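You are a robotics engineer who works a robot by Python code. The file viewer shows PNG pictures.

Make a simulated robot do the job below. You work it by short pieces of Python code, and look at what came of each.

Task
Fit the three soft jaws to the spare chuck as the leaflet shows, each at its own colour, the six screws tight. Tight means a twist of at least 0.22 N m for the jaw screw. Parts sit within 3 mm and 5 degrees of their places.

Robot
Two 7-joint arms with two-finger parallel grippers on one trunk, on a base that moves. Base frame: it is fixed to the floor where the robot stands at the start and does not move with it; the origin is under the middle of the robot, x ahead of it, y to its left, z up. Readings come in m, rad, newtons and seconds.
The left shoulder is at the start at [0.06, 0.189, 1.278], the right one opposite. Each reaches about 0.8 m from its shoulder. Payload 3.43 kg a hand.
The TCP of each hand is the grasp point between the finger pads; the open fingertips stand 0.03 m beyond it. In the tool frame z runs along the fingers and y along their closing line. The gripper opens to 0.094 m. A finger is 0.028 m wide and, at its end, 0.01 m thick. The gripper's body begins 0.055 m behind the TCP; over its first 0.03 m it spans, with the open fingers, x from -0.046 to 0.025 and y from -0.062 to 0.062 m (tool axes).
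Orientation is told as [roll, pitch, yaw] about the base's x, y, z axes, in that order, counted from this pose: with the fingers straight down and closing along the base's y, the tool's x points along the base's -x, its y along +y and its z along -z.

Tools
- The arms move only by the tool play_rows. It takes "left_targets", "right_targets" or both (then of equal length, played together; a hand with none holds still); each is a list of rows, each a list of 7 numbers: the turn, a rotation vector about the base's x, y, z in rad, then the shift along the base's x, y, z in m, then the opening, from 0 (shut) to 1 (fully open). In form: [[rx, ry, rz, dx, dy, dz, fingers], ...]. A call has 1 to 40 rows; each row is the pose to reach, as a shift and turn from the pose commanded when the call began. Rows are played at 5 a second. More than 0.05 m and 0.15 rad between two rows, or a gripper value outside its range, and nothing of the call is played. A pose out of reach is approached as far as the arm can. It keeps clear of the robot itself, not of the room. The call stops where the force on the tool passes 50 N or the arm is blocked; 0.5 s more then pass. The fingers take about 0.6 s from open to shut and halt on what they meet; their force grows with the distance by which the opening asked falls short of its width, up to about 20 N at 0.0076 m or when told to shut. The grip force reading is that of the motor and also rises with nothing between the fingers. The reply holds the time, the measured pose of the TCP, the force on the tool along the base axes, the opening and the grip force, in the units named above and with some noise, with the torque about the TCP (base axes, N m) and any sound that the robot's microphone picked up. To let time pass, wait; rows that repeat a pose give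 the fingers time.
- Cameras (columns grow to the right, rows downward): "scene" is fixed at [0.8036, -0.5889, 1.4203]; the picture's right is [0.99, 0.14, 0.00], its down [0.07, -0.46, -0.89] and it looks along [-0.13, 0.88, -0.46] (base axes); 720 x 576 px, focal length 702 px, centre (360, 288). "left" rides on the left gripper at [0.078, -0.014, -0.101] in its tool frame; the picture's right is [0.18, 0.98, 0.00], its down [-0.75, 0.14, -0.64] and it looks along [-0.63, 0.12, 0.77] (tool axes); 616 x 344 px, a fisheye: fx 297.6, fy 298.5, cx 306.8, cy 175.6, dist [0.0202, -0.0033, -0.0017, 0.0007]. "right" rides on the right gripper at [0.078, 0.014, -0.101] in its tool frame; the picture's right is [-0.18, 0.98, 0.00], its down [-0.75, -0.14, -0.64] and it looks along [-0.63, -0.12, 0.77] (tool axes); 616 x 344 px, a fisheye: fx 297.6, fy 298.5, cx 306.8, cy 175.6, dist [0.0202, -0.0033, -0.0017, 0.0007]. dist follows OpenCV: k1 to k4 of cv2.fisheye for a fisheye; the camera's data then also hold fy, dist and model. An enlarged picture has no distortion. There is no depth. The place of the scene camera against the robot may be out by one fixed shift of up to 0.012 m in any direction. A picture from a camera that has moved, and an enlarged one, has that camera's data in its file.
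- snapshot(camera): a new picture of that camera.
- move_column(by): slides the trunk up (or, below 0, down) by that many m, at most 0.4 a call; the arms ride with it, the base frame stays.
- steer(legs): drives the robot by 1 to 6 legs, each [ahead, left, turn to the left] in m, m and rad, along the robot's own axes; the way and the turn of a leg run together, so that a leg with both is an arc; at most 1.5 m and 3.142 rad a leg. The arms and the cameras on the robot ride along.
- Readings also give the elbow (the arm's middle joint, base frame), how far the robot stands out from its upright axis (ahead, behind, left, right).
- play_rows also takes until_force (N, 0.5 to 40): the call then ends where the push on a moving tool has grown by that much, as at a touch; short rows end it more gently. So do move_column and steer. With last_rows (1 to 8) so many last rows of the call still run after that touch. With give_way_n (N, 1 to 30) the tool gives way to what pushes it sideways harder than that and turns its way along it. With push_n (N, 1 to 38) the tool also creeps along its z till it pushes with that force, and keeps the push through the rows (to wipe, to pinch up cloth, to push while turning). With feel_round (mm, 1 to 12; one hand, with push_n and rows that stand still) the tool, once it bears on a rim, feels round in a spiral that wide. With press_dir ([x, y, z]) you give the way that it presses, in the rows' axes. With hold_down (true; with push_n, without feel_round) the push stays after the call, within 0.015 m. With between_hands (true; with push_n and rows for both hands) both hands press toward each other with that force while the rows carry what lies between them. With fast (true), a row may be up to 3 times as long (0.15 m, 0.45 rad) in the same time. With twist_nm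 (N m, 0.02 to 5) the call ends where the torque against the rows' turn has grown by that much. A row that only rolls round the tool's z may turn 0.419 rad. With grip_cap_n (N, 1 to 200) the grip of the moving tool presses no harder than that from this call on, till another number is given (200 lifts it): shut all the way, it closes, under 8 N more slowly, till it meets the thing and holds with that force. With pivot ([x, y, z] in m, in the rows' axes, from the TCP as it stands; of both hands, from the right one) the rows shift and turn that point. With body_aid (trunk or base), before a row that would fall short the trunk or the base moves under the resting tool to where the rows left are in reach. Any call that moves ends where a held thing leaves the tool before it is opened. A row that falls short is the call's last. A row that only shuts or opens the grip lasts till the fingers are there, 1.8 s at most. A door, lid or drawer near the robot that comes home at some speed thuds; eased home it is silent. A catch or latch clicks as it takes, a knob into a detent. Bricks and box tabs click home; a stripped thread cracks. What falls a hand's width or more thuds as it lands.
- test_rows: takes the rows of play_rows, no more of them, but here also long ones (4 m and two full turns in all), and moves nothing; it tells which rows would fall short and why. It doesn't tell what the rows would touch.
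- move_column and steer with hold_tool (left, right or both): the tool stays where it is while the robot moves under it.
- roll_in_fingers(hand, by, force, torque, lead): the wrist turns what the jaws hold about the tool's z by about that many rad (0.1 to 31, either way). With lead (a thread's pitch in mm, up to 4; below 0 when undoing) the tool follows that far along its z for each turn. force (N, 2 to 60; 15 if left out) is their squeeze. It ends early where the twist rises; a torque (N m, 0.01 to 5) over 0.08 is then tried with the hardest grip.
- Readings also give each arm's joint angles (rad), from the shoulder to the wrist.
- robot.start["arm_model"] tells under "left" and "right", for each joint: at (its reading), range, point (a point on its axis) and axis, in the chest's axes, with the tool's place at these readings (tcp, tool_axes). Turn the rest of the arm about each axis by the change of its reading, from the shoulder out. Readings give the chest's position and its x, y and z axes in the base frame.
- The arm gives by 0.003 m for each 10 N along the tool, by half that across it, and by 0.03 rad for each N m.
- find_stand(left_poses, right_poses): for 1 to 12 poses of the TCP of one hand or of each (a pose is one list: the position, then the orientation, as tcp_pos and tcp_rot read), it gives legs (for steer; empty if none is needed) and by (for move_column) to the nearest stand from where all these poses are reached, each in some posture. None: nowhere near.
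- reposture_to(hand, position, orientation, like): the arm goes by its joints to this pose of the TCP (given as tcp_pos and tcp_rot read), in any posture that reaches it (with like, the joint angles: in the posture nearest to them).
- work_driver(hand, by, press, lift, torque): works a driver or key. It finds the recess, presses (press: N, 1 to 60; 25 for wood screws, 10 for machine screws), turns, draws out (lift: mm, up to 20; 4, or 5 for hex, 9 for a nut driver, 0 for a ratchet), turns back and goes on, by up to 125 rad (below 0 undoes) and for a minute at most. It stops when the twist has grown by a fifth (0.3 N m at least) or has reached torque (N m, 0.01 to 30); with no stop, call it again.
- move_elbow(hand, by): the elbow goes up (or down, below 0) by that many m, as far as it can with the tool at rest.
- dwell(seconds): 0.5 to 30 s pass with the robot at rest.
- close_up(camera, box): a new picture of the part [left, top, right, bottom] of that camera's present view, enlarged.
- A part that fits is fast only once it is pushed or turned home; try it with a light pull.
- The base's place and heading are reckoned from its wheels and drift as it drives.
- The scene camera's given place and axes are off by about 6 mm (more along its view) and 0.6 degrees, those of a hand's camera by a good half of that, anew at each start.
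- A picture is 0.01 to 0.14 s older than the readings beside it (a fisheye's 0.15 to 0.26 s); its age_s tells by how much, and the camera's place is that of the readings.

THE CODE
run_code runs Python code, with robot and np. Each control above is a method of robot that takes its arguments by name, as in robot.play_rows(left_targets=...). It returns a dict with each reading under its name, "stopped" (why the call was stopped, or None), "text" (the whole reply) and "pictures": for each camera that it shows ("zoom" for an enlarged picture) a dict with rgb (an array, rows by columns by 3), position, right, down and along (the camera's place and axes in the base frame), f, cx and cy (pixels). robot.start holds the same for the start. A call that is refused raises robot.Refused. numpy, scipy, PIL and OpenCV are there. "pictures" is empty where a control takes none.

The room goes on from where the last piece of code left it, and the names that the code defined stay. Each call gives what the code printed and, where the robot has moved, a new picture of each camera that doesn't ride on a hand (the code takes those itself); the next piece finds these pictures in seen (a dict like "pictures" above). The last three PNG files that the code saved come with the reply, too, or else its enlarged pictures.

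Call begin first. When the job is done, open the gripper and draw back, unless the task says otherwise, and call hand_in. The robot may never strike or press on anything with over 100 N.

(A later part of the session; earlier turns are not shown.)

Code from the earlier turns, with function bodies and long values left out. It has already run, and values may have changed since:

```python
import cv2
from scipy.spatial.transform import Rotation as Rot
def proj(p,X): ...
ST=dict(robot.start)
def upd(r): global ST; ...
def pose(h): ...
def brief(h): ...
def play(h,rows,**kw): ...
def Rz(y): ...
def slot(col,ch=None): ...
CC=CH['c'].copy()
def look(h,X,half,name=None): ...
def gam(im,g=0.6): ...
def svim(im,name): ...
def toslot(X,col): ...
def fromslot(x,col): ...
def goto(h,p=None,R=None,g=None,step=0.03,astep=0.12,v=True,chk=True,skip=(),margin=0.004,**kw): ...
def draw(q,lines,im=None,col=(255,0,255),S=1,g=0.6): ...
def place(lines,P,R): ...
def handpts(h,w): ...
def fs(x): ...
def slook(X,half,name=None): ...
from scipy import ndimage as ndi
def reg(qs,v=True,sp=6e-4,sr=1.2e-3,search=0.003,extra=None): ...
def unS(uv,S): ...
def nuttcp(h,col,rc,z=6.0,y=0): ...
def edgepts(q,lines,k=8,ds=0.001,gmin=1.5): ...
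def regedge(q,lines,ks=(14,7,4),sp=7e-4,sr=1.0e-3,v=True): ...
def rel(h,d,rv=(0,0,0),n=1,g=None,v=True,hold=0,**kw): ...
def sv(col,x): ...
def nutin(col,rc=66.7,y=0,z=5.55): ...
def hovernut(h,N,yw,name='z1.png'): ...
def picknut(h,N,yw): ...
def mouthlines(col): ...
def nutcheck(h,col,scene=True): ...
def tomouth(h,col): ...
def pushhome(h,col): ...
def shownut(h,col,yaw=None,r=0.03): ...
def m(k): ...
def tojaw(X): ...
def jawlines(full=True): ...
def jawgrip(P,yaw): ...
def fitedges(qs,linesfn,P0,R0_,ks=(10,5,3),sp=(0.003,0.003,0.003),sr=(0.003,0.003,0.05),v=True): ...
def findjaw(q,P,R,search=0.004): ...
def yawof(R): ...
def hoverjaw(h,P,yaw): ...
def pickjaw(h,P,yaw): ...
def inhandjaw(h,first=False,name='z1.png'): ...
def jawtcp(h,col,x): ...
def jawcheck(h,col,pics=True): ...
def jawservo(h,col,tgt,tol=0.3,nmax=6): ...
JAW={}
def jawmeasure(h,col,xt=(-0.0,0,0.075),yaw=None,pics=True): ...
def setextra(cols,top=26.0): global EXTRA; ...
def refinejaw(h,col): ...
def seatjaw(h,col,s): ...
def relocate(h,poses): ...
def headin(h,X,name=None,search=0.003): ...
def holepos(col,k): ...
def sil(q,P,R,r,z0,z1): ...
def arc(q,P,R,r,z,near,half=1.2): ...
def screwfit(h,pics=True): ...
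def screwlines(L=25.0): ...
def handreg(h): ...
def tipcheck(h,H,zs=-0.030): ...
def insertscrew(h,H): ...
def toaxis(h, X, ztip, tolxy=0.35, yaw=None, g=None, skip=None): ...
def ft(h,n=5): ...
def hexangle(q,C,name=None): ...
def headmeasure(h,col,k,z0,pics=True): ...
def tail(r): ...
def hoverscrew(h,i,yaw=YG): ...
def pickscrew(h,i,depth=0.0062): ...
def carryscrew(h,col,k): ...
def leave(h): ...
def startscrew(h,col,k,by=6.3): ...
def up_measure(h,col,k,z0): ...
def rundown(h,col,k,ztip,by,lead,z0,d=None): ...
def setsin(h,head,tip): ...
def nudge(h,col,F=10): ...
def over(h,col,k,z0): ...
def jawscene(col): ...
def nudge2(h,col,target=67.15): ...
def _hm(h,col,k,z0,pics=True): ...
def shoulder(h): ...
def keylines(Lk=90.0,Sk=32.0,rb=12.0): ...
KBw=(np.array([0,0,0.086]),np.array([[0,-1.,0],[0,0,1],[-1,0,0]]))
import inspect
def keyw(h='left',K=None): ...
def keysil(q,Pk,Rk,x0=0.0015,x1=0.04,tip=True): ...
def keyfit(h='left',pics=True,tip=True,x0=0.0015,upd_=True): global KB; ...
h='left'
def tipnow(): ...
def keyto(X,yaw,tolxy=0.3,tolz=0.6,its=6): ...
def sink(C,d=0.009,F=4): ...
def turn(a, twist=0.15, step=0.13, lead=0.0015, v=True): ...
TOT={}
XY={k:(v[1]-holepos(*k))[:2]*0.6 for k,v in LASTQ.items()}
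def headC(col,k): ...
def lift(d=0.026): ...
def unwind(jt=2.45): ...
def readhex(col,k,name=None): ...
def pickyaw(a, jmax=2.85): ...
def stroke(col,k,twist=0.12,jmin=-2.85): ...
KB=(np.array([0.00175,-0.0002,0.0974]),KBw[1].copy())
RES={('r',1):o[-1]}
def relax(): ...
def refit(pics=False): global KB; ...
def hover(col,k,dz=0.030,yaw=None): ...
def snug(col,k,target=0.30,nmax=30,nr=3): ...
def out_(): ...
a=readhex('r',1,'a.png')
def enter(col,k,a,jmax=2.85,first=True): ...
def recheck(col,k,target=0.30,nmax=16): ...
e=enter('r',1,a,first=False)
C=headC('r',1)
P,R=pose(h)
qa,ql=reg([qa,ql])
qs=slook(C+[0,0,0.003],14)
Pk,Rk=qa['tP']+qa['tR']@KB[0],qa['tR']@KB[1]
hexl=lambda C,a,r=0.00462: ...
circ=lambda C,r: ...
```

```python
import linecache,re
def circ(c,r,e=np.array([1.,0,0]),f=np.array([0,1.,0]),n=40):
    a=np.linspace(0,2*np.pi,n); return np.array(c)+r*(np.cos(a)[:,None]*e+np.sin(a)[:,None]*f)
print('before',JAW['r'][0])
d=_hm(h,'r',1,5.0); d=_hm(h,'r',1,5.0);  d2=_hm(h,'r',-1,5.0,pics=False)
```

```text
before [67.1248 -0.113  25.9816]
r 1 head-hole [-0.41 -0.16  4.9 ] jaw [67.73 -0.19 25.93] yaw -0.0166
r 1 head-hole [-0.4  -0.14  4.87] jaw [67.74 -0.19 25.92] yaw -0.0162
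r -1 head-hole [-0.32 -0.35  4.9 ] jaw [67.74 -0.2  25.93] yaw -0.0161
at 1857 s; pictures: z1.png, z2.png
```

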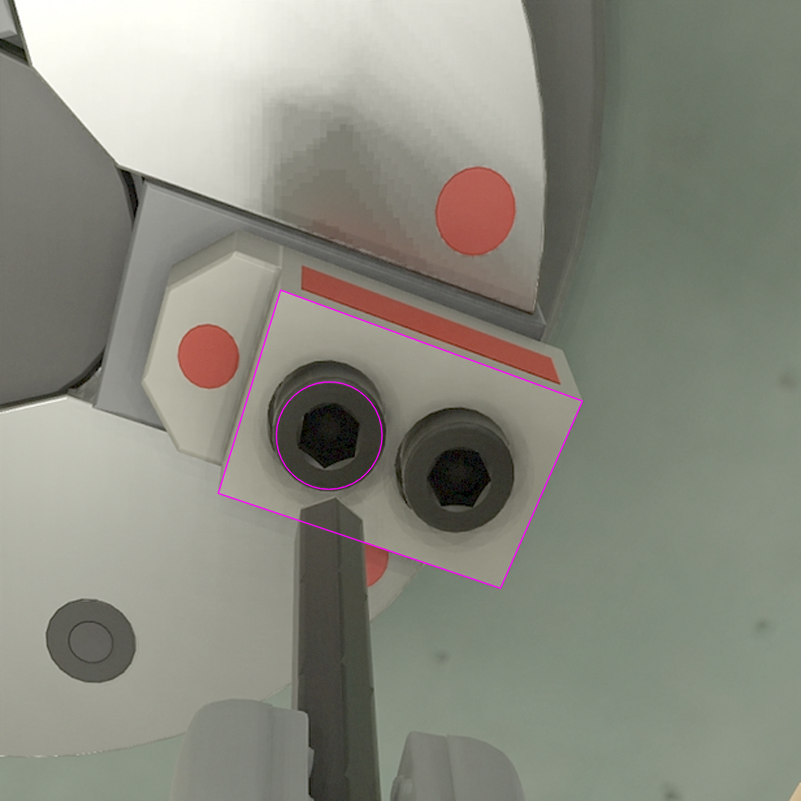

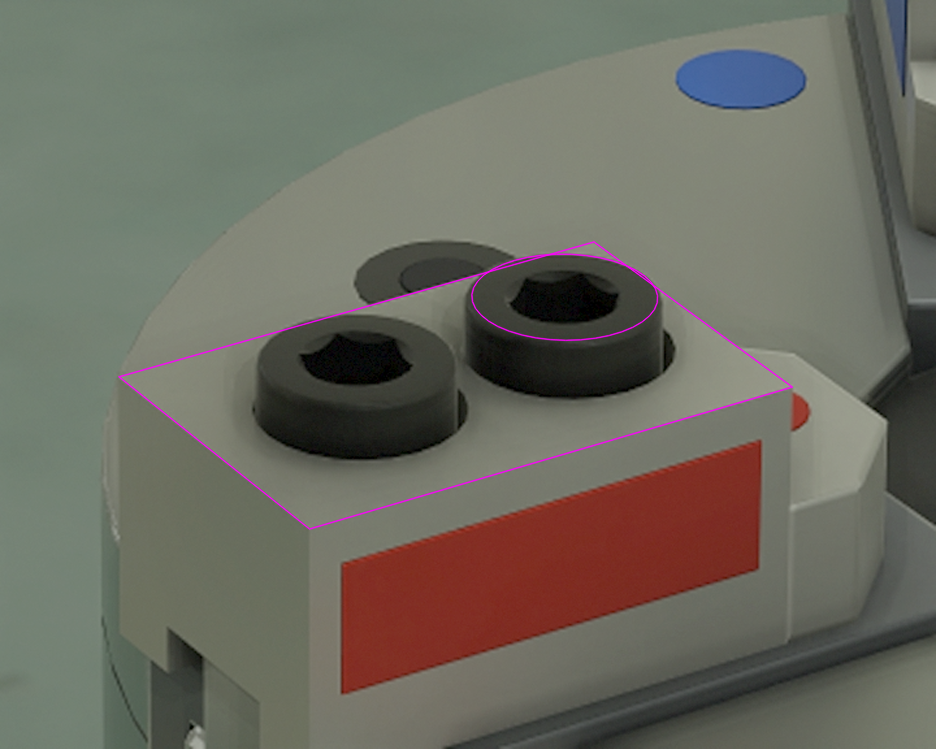

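```python
def locate(col,k,pics=False):
    z=(headC(col,k)-holepos(col,k))[2]*1000
    d=_hm(h,col,k,z,pics=pics); XY[(col,k)]=d[:2]/1000; return d
def radial(col):
    v=holepos(col,-1)-holepos(col,1); v[2]=0; return v/np.linalg.norm(v)
def balance(col,F,bias=1.5,fz=(0.5,9)):
    e=np.array(F)-bias*radial(col); d=np.zeros(3)
    if np.hypot(*e[:2])>1.2: d[:2]=np.clip(e[:2]*0.00022,-0.001,0.001)
    if F[2]>fz[1]: d[2]=0.0003
    if np.abs(d).max()>0: rel(h,d,v=False); return True
    return False
def settle(col,bias=1.5,n=4):
    for i in range(n):
        F,T=ft(h,1)
        if not balance(col,F,bias): break
    print('  settled F',np.round(F,1),'radial',round(float(F@radial(col)),1))
def tighten(col,k,target=0.30,nmax=30,fine=False,bias=1.5):
    out=[]; t=0; t0=TOT.get((col,k),0); TOT[(col,k)]=t0
    for i in range(nmax):
        da=0.06 if (fine and i<5) else float(np.clip((target+0.01-t)/0.2*0.55,0.06,0.2))
        TOT[(col,k)]+=turn(da,None,step=0.06,lead=0,v=False); t1=ST['left_wrist_torque'][2]
        F,T=ft(h,2); t=T[2]
        if t>=target-0.015: F2,T2=ft(h,4); t=(t*2+T2[2]*4)/6
        out.append((np.degrees(TOT[(col,k)]-t0),t))
        print('  +%.1f j7 %.2f Tz first %.2f mean %.3f  F %s rad %.1f w %.4f'%(out[-1][0],ST['left_joint angles'][6],t1,t,np.round(F,1),F@radial(col),ST['left_gripper_width']),[l for l in ST['text'].split('\n') if 'sound' in l or 'heard' in l])
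        if t>=target or ST['left_gripper_width']>0.0095 or np.hypot(*F[:2])>7 or F[2]>16 or ST['left_joint angles'][6]<-2.7: break
        balance(col,F,bias)
    RES[(col,k)]=t
    return out
locate('r',1); refit(); a=readhex('r',1)
e=enter('r',1,a)
if e[2]<-4:
    settle('r'); o=tighten('r',1,0.29,fine=True)
svim(gam(slook(headC('r',1)+[0,0,0.05],55)['rgb'],0.6),'c.png')
```

```text
r 1 head-hole [-0.49 -0.17  4.86] jaw [67.8  -0.2  25.92] yaw -0.0159
fitedges 162 [ 0.05  0.03  0.01 -0.57 -1.35  0.52] med px 0.04 inl 0.99
tip in tool [  2.9   -0.12 100.08] axis in tool [-0.0029  0.0015  1.    ] world lean [ 0.006  -0.0057]
hex r 1 20.0 strength 0.12
tip error [-0.2  -0.24  0.22] rot [-0.003  0.     0.004] marks 6 iters 3 j7 2.187
sink: stopped in row 6 (left hand): the force on the tool changed by as much as was asked; the commanded pose now lies on the row's line, as far along as the tool got tip-C [0.76 0.06 0.09] F [-0.2 -0.1  0.8] T [0.02 0.01 0.01]
tip error [-0.07  0.06  0.23] rot [-0.003 -0.001  0.004] marks 6 iters 1 j7 2.187
sink: stopped in row 6 (left hand): the force on the tool changed by as much as was asked; the commanded pose now lies on the row's line, as far along as the tool got tip-C [1.03 0.41 0.04] F [ 0.  -0.5 -0.6] T [ 0.02 -0.02  0.01]
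tip error [-0.14  0.37 -0.66] rot [-0.003 -0.001  0.004] marks 6 iters 2 j7 2.185
sink: stopped in row 5 (left hand): the force on the tool changed by as much as was asked; the commanded pose now lies on the row's line, as far along as the tool got tip-C [-0.02  0.63  0.09] F [-0.1  0.9  0.9] T [ 0.   -0.01  0.01]
tip error [-0.09 -0.28  0.03] rot [-0.003 -0.001  0.004] marks 6 iters 3 j7 2.187
sink: stopped in row 6 (left hand): the force on the tool changed by as much as was asked; the commanded pose now lies on the row's line, as far along as the tool got tip-C [ 0.14 -0.13  0.04] F [-0.2 -0.8 -0.5] T [-0.01 -0.03 -0.04]
at 1950 s; pictures: scene, c.png
```

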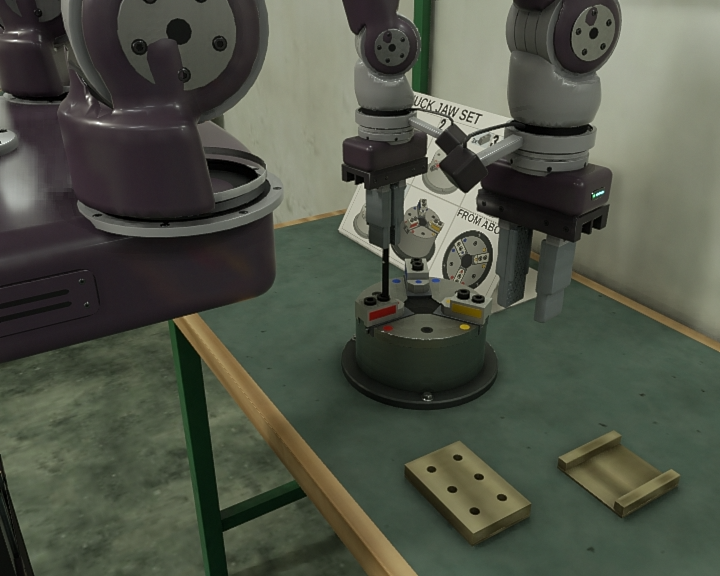

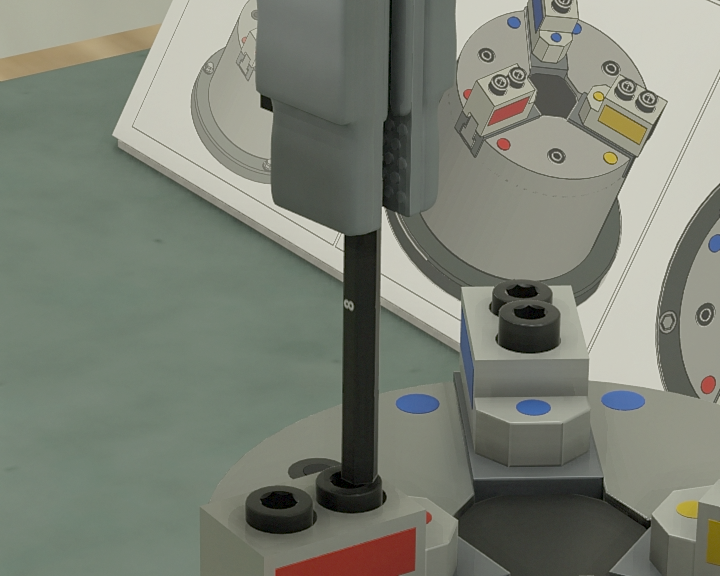

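```python
rel(h,[0,0,0.036],n=4,v=False); upd(robot.dwell(seconds=0.5))
s_,R_=JAW['r']; JAW['r']=(s_+np.array([1.8,0,0]),R_)
for i in range(3):
    d=_hm(h,'r',1,4.9,pics=(i==2)); XY[('r',1)]=d[:2]/1000; XY[('r',-1)]=d[:2]/1000
    readhex('r',1); readhex('r',-1)
    upd(robot.dwell(seconds=0.5)); print('t',ST['time'])
qs=slook(fromslot(JAW['r'][0],'r')+[0,0,-0.015],26); svim(gam(qs['rgb'],0.6),'z3.png')
```

```text
r 1 head-hole [-0.46 -0.3   4.86] jaw [70.65 -0.29 25.86] yaw -0.0108
hex r 1 20.3 strength 0.13
hex r -1 58.4 strength 0.08
t 1966.8
r 1 head-hole [-0.46 -0.32  4.88] jaw [71.15 -0.27 25.87] yaw -0.0094
hex r 1 19.9 strength 0.11
hex r -1 58.9 strength 0.1
t 1977.5
r 1 head-hole [-0.46 -0.39  4.86] jaw [71.58 -0.22 25.84] yaw -0.0079
hex r 1 20.3 strength 0.11
hex r -1 57.7 strength 0.1
t 1988.7
at 1990 s; pictures: scene, z1.png, z2.png, z3.png
```

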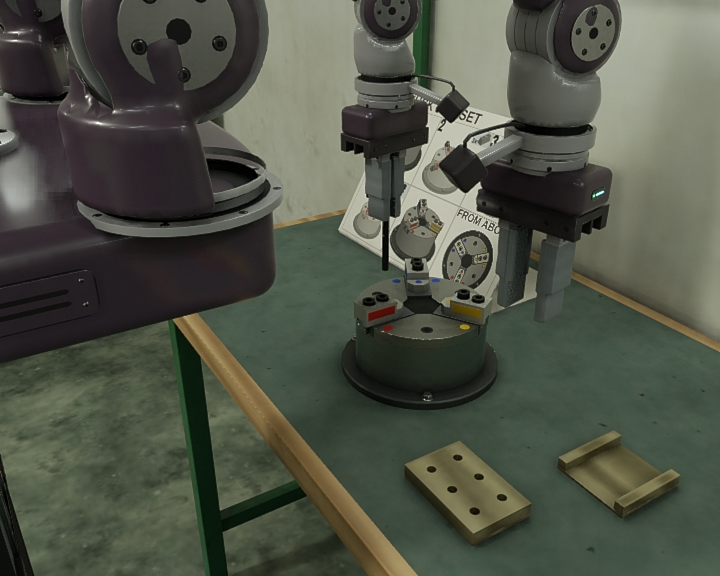

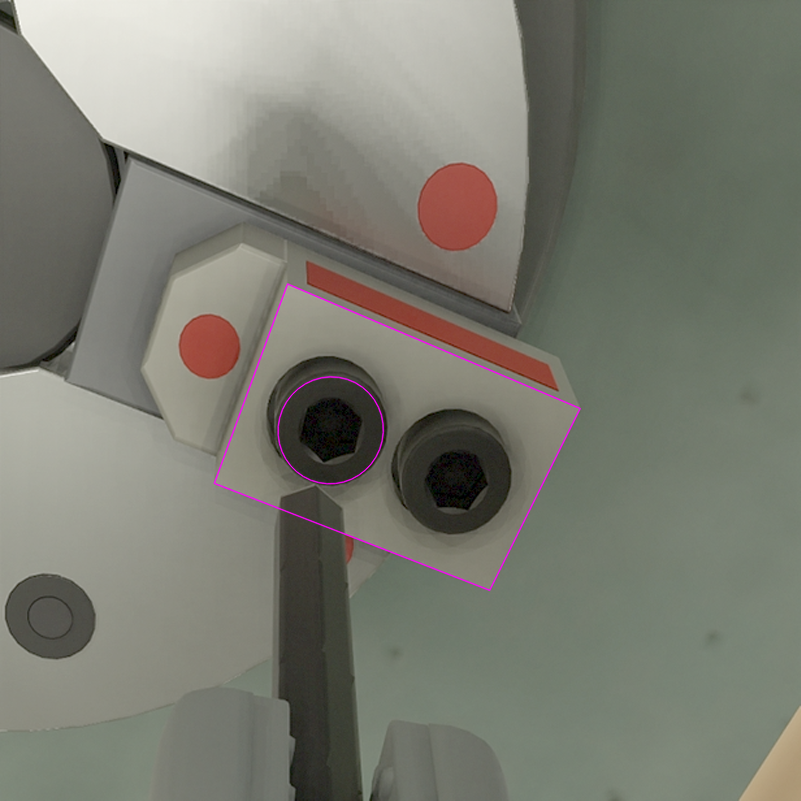

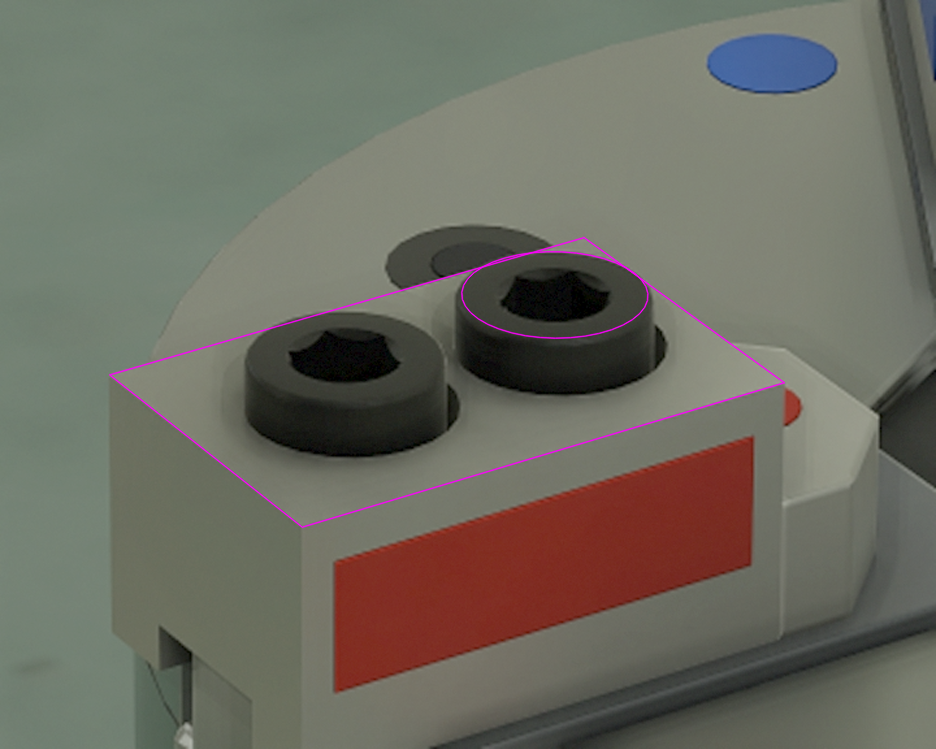

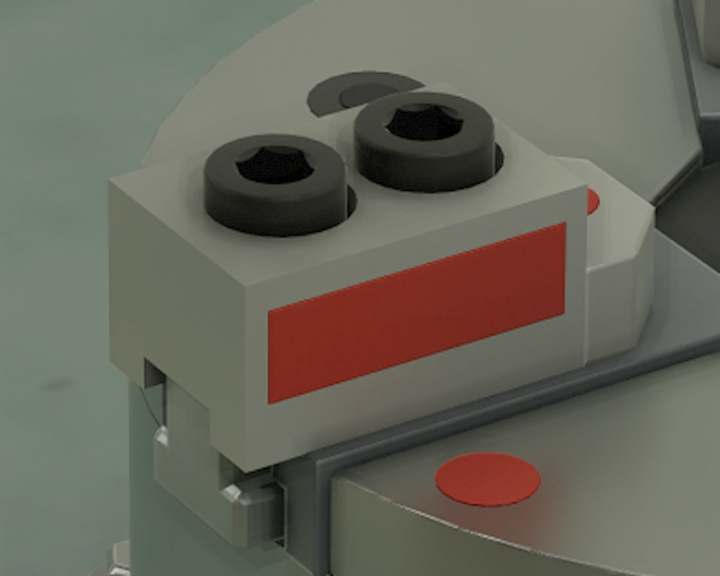

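```python
import time
MV={'r':(1984.0,0.040),'y':(0,0),'b':(0,0)}
def headCt(col,k,ahead=3.0):
    t0,v=MV[col]; return headC(col,k)+radial(col)*v*(ST['time']+ahead-t0)/1000
def moving(sl=1.0):
    t0=upd(robot.dwell(seconds=0.5))['time']; time.sleep(sl); t1=upd(robot.dwell(seconds=0.5))['time']; return round(t1-t0-0.5,2)
def enter(col,k,y,its=2):
    R=Rz(y)
    for it in range(its+1):
        tip,Rc,n=tipnow(); C=headCt(col,k); d=C+[0,0,0.0012]-tip; rv=Rot.from_matrix(R@Rc.T).as_rotvec()
        if it==its or (np.hypot(*d[:2])<0.0004 and abs(d[2])<0.001 and np.abs(rv).max()<0.015): break
        if np.abs(rv).max()<0.008: rv*=0
        big=np.linalg.norm(d)>0.004
        dd=d*(1 if big else 0.9)-(Rot.from_rotvec(rv).as_matrix()-np.eye(3))@(Rc@KB[0])
        if big: dd[2]+=0.001
        rel(h,dd,rv,n=max(2,int(np.linalg.norm(d)/0.004),int(np.linalg.norm(rv)/0.1)+1),v=False,until_force=5,hold=2)
    print('tip error',np.round(-d*1000,2),'iters',it,'j7',ST['left_joint angles'][6],'t',ST['time'])
    z0=ST['left_tcp_pos'][2]; dz=-d[2]+0.0012
    rel(h,[d[0]*0.5,d[1]*0.5,-(dz+0.0056)],n=10,v=False,until_force=4,hold=1)
    sunk=z0-ST['left_tcp_pos'][2]-dz; print('sunk',round(sunk*1000,1),ST['stopped'] is not None)
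    if sunk<0.0035:
        r=play(h,[[0,0,0,0,0,0,0.0]]*3,push_n=5,feel_round=2); print([l for l in r['text'].split('\n') if ':' not in l[:28] or 'felt' in l or 'feel' in l], r['stopped'])
    tip,Rc,n=tipnow(); e=(tip-headCt(col,k,0))*1000; print('tip-C',np.round(e,2),'F',ST['left_wrist_force'],'t',ST['time']); return e
y=np.radians(58.3); Rn=Rz(y)
goto(h,headCt('r',-1,8)+[0,0,0.012]-Rn@KB[0],Rn,step=0.015,astep=0.14,v=False,chk=False)
e=enter('r',-1,y,its=3)
print('moving',moving())
svim(gam(slook(headCt('r',-1)+[0,0,0.0],26)['rgb'],0.6),'c.png')
```

```text
tip error [ 0.27  0.41 -0.18] iters 3 j7 0.798 t 2007.8
sunk 3.3 True
["left joints allow a turn about the tool's z of: [3.665, -2.094]", 'the left tool went since the first touch: [-0.0008, 0.002, -0.0026]', 'trunk travel left (down, up): [-0.943, 0.047]'] None
tip-C [ 0.85  1.78 -5.6 ] F [0.4, 0.1, 9.5] t 2031.2
moving 1.4
at 2038 s; pictures: scene, c.png
```

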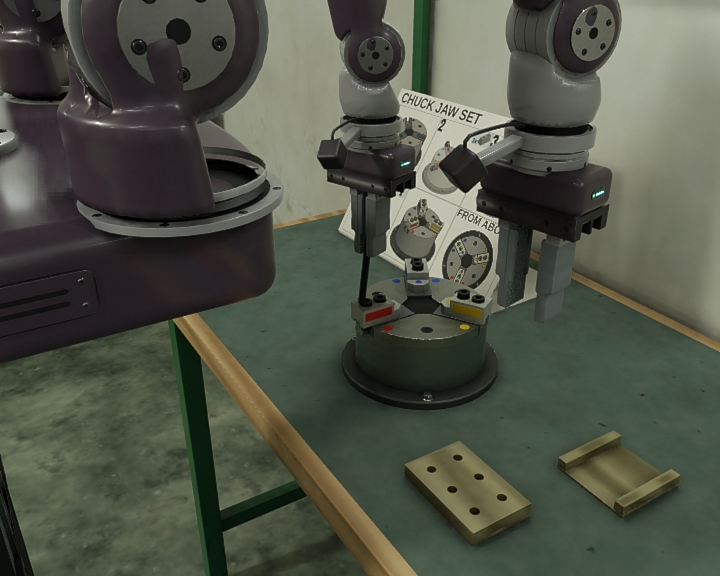

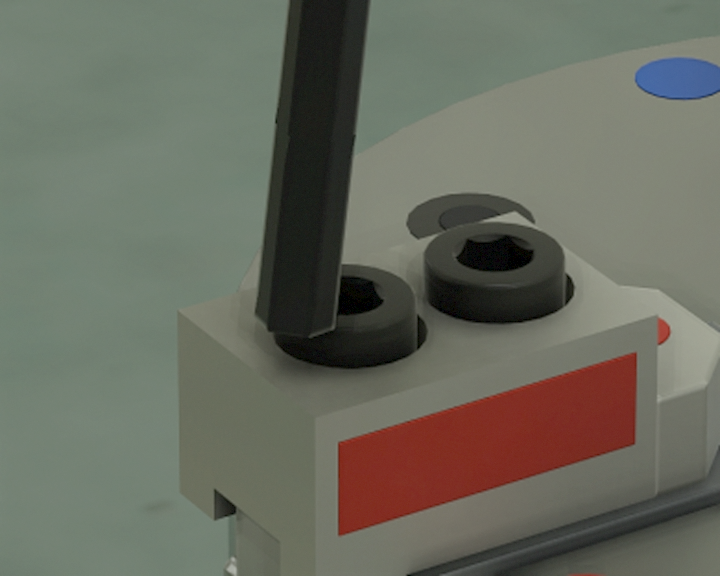

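```python
rel(h,[0,0,0.04],n=4,v=False,hold=2); brief(h)
P,R=pose(h); qs=slook(P+[0,0,-0.05],62); ql=look(h,P+R@[0,0,0.08],60)
Pk,Rk=keyw()
svim(draw(qs,place(keylines(),Pk,Rk)),'c.png'); svim(draw(ql,place(keylines(),Pk,Rk)),'b.png'); QK=(ql,qs,P,R); print(ST['time'])
```

```text
left t 2042.9 p [0.6889 0.1839 1.1369] rpy [-0.001  0.006  1.018] F [-0.3, 0.4, -0.4] T [-0.03, 0.02, 0.01] w 0.0077 gf 20.7 stop: None
2042.9
at 2045 s; pictures: scene, c.png, b.png
```

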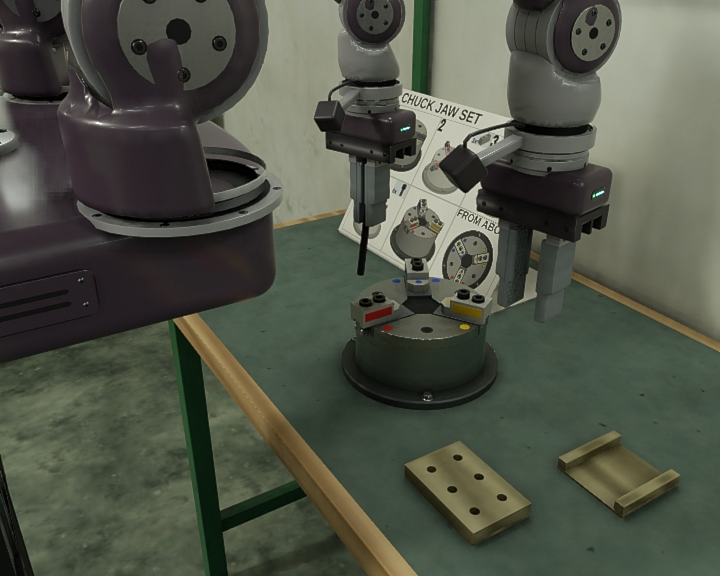

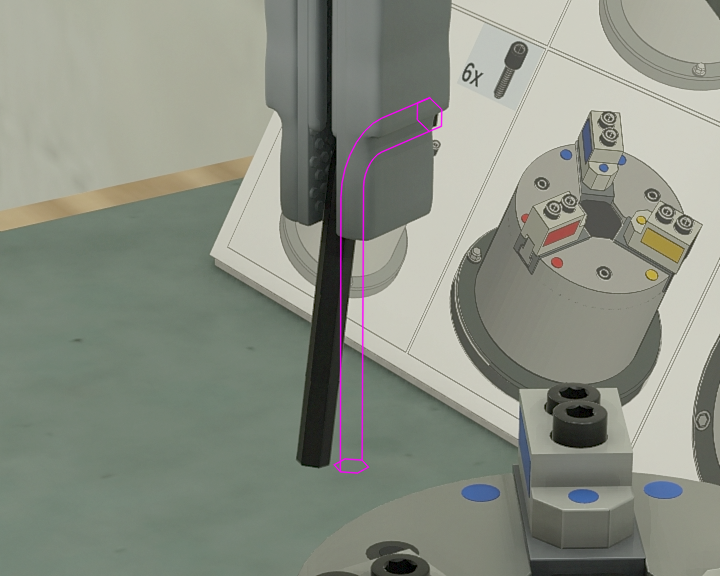

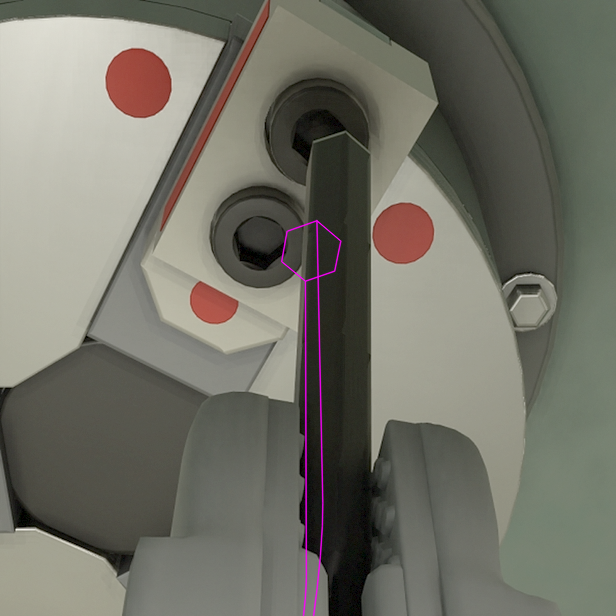

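```python
ql,qs,P,R=QK
def keypose(x,z,th,y=-0.0001):
    return np.array([x,y,z]),Rot.from_rotvec([0,th,0]).as_matrix()@KBw[1]
K0=keypose(0.0155,0.097,0.15)
Pk,Rk=P+R@K0[0],R@K0[1]
for ks in [(30,15,8),(8,4,3)]:
    L=[keysil(ql,Pk,Rk,0.0015,0.03),keysil(qs,Pk,Rk,0.0015,0.055)]
    Pk,Rk=fitedges([ql,qs],lambda i:L[i],Pk,Rk,ks=ks,sp=(0.003,0.003,0.003),sr=(0.05,0.05,0.005))
K=(R.T@(Pk-P),R.T@Rk); print(K[0]*1000,-K[1][:,0])
svim(draw(qs,place(keylines(),Pk,Rk)),'c.png'); 
s_,R_=JAW['r']; Pj=fromslot(s_+np.array([2.4,0,0]),'r')
Pj,Rj=fitedges([ql],lambda i:jawlines(False)[:1],Pj,R_,ks=(14,6,3),sp=(0.002,0.002,0.0001),sr=(0.001,0.001,0.03)); print(toslot(Pj,'r'))
svim(draw(ql,place(keylines(),Pk,Rk)+place(jawlines(False)[:1],Pj,Rj)),'b.png')
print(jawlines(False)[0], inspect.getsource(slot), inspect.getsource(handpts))
```

```text
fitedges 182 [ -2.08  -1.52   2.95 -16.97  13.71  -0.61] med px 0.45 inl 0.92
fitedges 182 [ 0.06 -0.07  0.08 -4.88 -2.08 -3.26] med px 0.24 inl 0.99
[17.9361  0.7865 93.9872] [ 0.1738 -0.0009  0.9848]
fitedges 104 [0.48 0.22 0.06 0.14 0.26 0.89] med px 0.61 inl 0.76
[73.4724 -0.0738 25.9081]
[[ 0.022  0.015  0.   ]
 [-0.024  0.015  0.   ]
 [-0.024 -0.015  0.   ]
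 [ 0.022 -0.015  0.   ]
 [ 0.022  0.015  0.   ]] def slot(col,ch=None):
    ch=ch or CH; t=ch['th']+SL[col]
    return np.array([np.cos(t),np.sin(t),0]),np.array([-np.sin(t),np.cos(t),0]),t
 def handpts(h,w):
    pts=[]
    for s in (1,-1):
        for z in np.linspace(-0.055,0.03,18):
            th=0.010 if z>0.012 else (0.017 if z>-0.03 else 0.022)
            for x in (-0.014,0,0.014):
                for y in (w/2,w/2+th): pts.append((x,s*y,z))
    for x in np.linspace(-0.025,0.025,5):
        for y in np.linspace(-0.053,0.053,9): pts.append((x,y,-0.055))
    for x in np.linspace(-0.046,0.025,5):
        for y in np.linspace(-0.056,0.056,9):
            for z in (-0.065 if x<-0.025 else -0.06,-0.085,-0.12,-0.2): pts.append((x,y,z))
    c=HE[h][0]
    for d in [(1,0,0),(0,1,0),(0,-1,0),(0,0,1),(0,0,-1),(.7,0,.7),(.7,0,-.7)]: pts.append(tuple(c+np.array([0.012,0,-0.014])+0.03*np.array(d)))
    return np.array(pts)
at 2045 s; pictures: c.png, b.png
```

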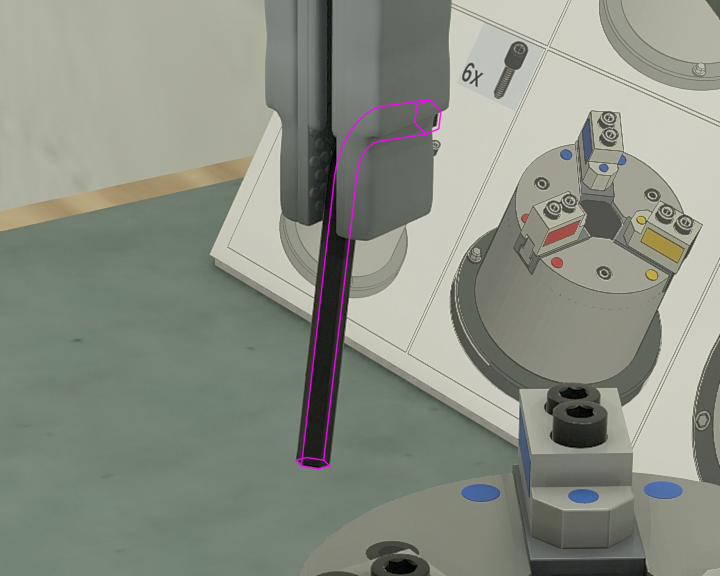

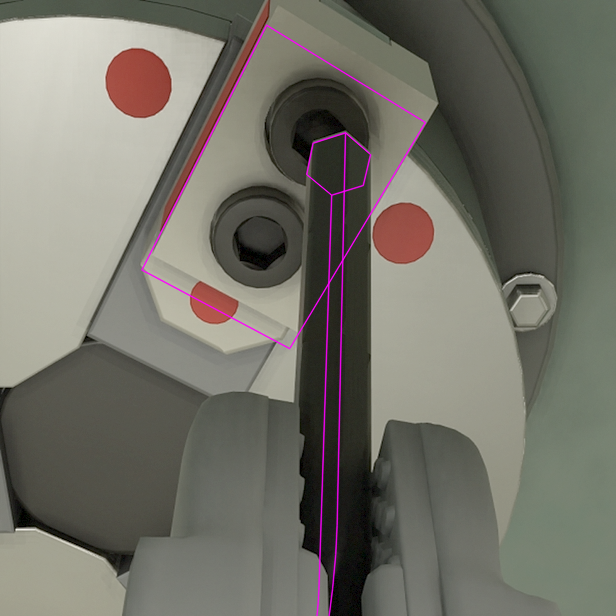

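```python
KB=K
er=slot('r')[0]; yr=np.arctan2(-er[1],-er[0]); print(er,yr)
def jawscene(col,r0,name=None,half=30):
    # quick radial place from the scene camera alone
    s_,R_=JAW[col]; s=np.array([r0,s_[1],25.9]); qs=slook(fromslot(s,col)+[0,0,-0.005],half); t=ST['time']
    best=None; L=place(jawlines(False)[:1],fromslot(s,col),R_); e=slot(col)[0]
    g=cv2.GaussianBlur(cv2.cvtColor(qs['rgb'],cv2.COLOR_RGB2GRAY).astype(np.float32),(0,0),1.0); g=np.log(g+15); G=np.hypot(ndi.sobel(g,0),ndi.sobel(g,1))
    pts=np.concatenate([np.linspace(A,B,25)[2:-2] for A,B in zip(L[0][:-1],L[0][1:])]+[circ(fromslot(s,col)+R_@[0.01*k,0,0.005],0.0079) for k in (1,-1)])
    ds=np.arange(-12,12,0.05); sc=[]
    for d in ds:
        uv=proj(qs,pts+e*d/1000); sc.append(np.minimum(ndi.map_coordinates(G,[uv[:,1],uv[:,0]],order=1),0.5).mean())
    d=ds[int(np.argmax(sc))]
    if name: svim(draw(qs,[L[0]+e*d/1000]),name)
    return r0+d
goto('left',np.array([0.66,0.38,1.17]),None,step=0.045,v=False)
rr=jawscene('r',77,'a.png'); print('red',rr,ST['time'])
Pp=CC+er*(rr+24+14+8)/1000; Pp[2]=1.075
goto('right',Pp,Rz(yr),g=0.0,step=0.045)
rr=jawscene('r',rr,'b.png'); print('red',rr,ST['time'])
```

```text
[-0.7691 -0.6392  0.    ] 0.6934145995665814
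red 77.90000000000018 2051.0
right t 2055.2 p [0.6539 0.1511 1.0765] rpy [ 0.    -0.004  0.694] F [-0.3, 0.5, 0.8] T [0.0, 0.03, -0.01] w 0.0 gf 16.3 stop: None
red 78.45000000000036 2055.2
at 2056 s; pictures: scene, a.png, b.png
```

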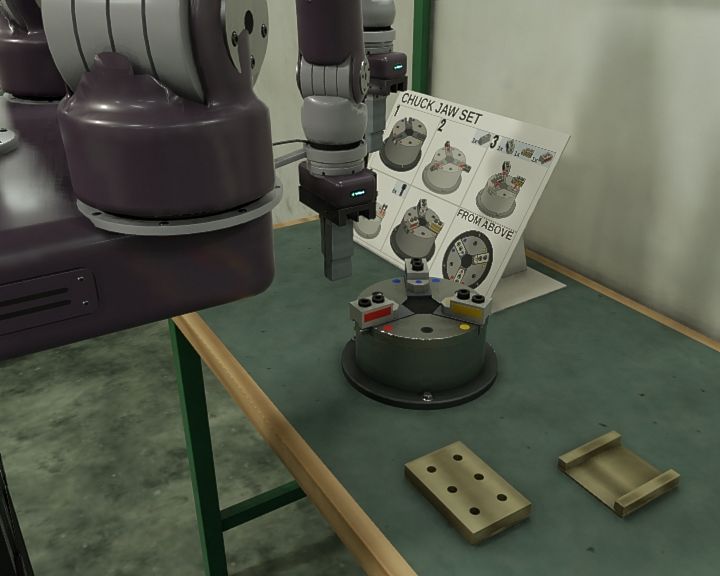

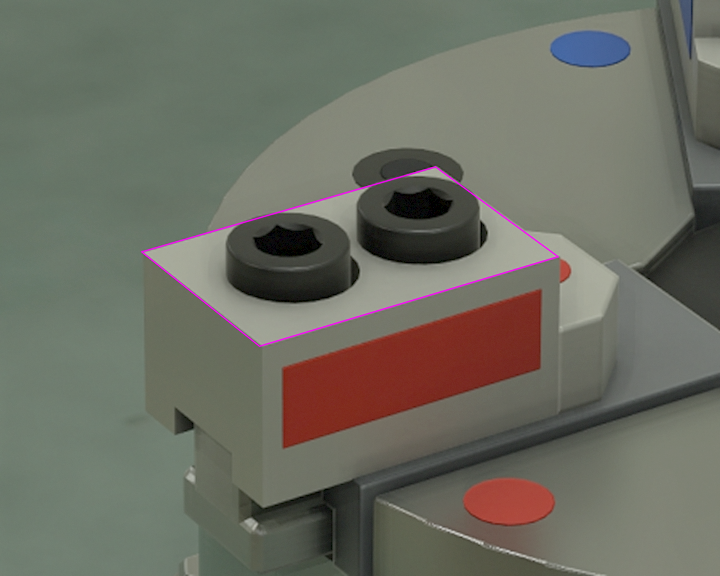

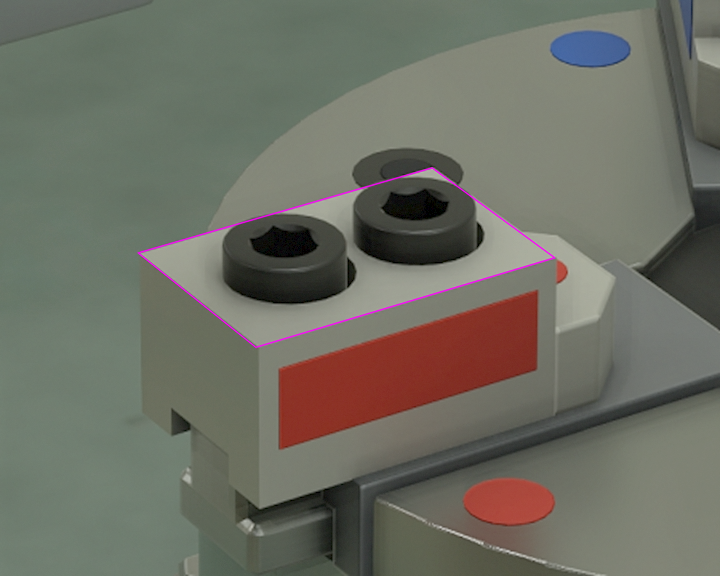

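```python
P,R=pose('right')
rel('right',[0,0,1.009-P[2]],n=3,v=False)
rel('right',-er*0.012,n=6,until_force=10)
LOG=[]
for i in range(3):
    rr=jawscene('r',rr,'b.png' if i==2 else None); r=upd(robot.dwell(seconds=1.0)); print(ST['time'],'red',round(rr,2),'F',round(float(np.array(r['right_wrist_force'])@er),1),'tcp r',round(float((pose('right')[0]-CC)@er*1000),1))
```

```text
right t 2062.7 p [0.6619 0.1574 1.0094] rpy [-0.002  0.     0.695] F [-6.2, -2.3, -0.2] T [-0.02, 0.1, 0.01] w 0.0 gf 15.9 stop: None
2063.7 red 79.8 F 6.1 tcp r 116.5
2064.7 red 79.8 F 6.6 tcp r 116.5
2065.7 red 79.8 F 6.8 tcp r 116.5
at 2066 s; pictures: scene, b.png
```

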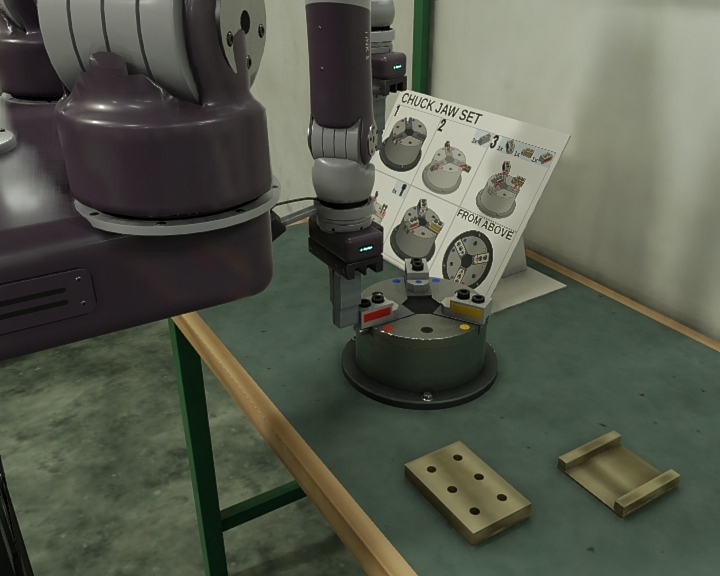

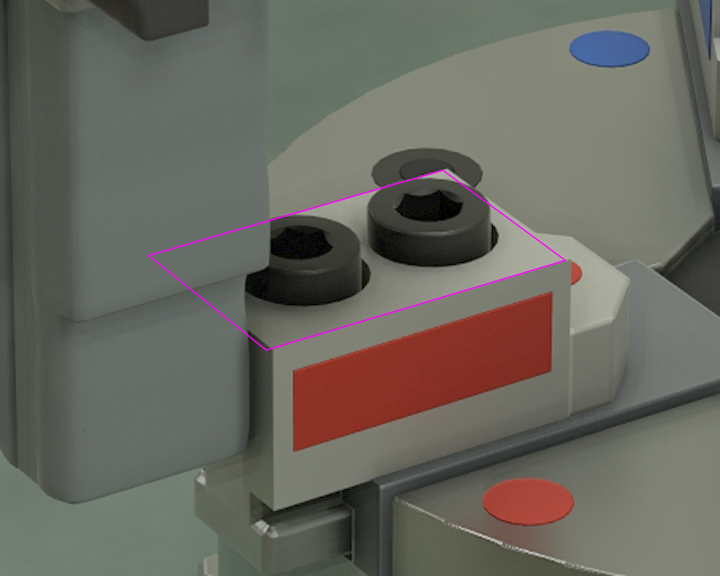

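```python
def stripe(col='r',r0=72,name=None):
    e,et,_=slot(col); qs=slook(fromslot(np.array([r0,0,20.]),col),30); im=qs['rgb'].astype(float)
    m=(im[...,0]>1.8*im[...,1])&(im[...,0]>1.8*im[...,2])&(im[...,0]>30) if col=='r' else (im[...,0]>1.8*im[...,2])&(im[...,1]>1.6*im[...,2])&(im[...,0]>40)
    lab,n=ndi.label(m); k=1+np.argmax(ndi.sum(m,lab,range(1,n+1))); v,u=ndi.center_of_mass(lab==k)
    sg=np.sign((qs['position']-CC)@et); X0=fromslot(np.array([r0,15.*sg,20.]),col)
    d=qs['along']+qs['right']*(u-qs['cx'])/qs['f']+qs['down']*(v-qs['cy'])/qs['f']; X=qs['position']+d*((X0-qs['position'])@et)/(d@et)
    if name: svim(gam(qs['rgb'],0.6),name)
    return toslot(X,col)
def fr(hh='right'): return round(float(np.array(ST[hh+'_wrist_force'])@er),1)
print(ST['time'],stripe(),fr())
rel('right',-er*0.0012,n=2,v=False)
for i in range(5):
    upd(robot.dwell(seconds=1.0)); print(ST['time'],np.round(stripe(),2),fr(),round(float((pose('right')[0]-CC)@er*1000),1))
stripe(name='b.png')
```

```text
2065.7 [80.2365 15.     15.8392] 6.8
2067.3 [80.15 15.   15.83] 9.3 116.4
2068.3 [80.1  15.   15.82] 9.1 116.4
2069.3 [80.09 15.   15.81] 9.2 116.4
2070.3 [80.07 15.   15.81] 8.2 116.3
2071.3 [79.98 15.   15.8 ] 8.3 116.3
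at 2071 s; pictures: scene, b.png
```

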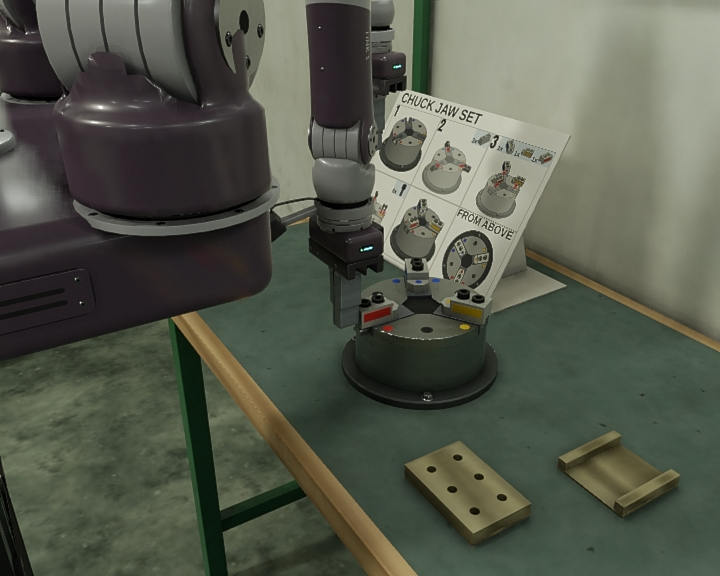

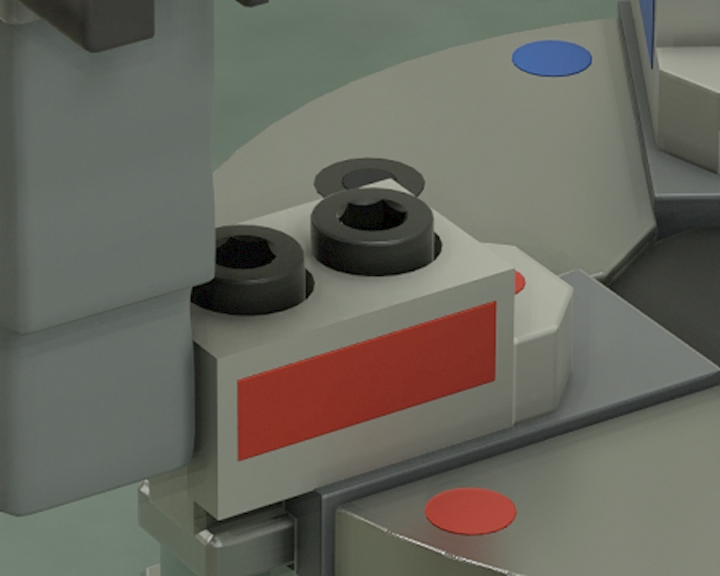

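```python
def pushin(col,F,n=40,hh='right'):
    e=slot(col)[0]
    return play(hh,[[0,0,0,0,0,0,0.0]]*n,push_n=F,press_dir=[float(-e[0]),float(-e[1]),0.0])
for i in range(4):
    r=pushin('r',15); s=stripe(); print(ST['time'],np.round(s,2),fr(),np.round(toslot(pose('right')[0],'r'),1),ST['right_wrist_force'],r['stopped'])
    if r['stopped'] or s[0]<69.5: break
stripe(name='b.png')
```

```text
2079.5 [79.54 15.   15.75] 14.2 [115.    0.1  37. ] [-11.7, -8.1, 0.1] None
2087.7 [79.11 15.   15.71] 14.4 [114.6   0.2  37. ] [-11.2, -9.0, 1.0] None
2095.9 [78.67 15.   15.69] 14.1 [114.9   0.9  36.4] [-10.9, -9.0, 1.1] None
2104.1 [78.26 15.   15.67] 14.9 [114.5   1.   36.4] [-12.0, -8.9, 0.4] None
at 2104 s; pictures: scene, b.png
```

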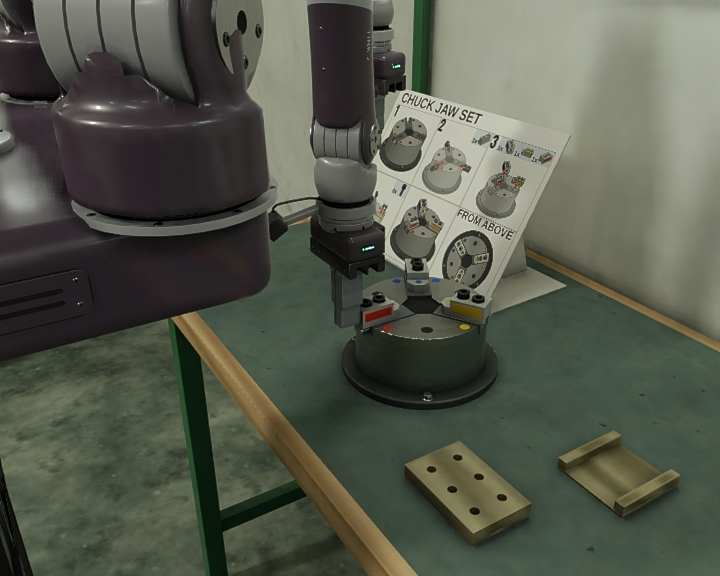

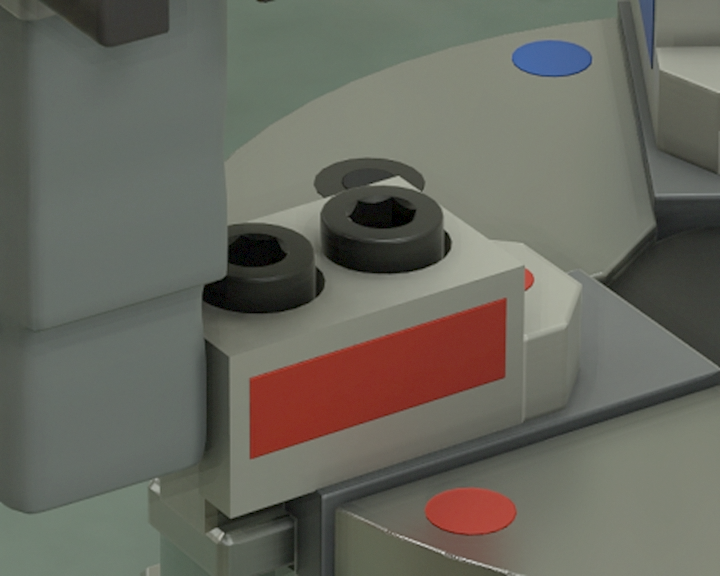

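```python
rel('right',er*0.005,n=5,hold=2)
for i in range(4):
    m=moving(1.0); print(ST['time'],'flow',m,np.round(stripe(),2),fr())
stripe(name='b.png')
```

```text
right t 2105.6 p [0.6637 0.1583 1.0088] rpy [-0.002  0.002  0.693] F [-2.8, -3.3, -0.1] T [-0.05, 0.02, -0.01] w 0.0 gf 16.4 stop: None
2106.6 flow 0.0 [78.23 15.   15.67] 2.9
2107.7 flow 0.1 [78.23 15.   15.67] 3.1
2108.7 flow 0.0 [78.23 15.   15.68] 2.5
2109.7 flow 0.0 [78.23 15.   15.68] 2.1
at 2110 s; pictures: scene, b.png
```

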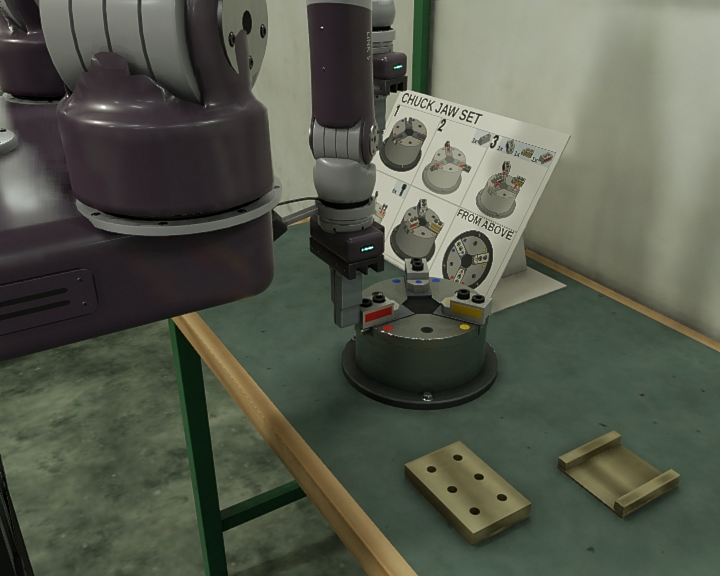

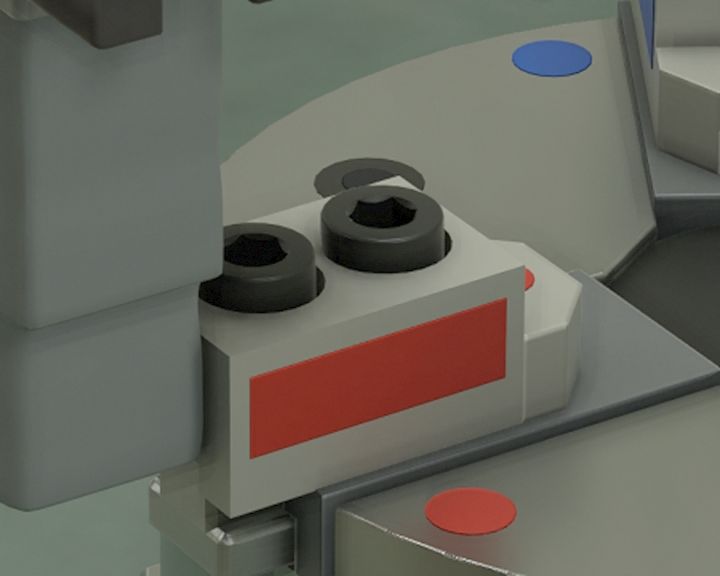

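```python
rel('right',er*0.005,n=5,hold=2)
for i in range(5):
    upd(robot.dwell(seconds=2)); m=moving(1.0); print(ST['time'],'flow',m,np.round(stripe(),2),fr())
stripe(name='b.png')
```

```text
right t 2111.1 p [0.6616 0.1584 1.0091] rpy [-0.001 -0.002  0.696] F [0.1, 0.2, 0.3] T [0.0, 0.0, 0.01] w 0.0 gf 15.7 stop: None
2116.3 flow 1.4 [79.14 15.   15.77] 0.1
2122.0 flow 1.4 [79.9  15.   15.81] 0.5
2127.7 flow 1.3 [80.47 15.   15.81] 0.1
2130.7 flow 0.0 [80.47 15.   15.81] 0.4
2133.7 flow 0.0 [80.47 15.   15.81] -0.2
at 2134 s; pictures: scene, b.png
```

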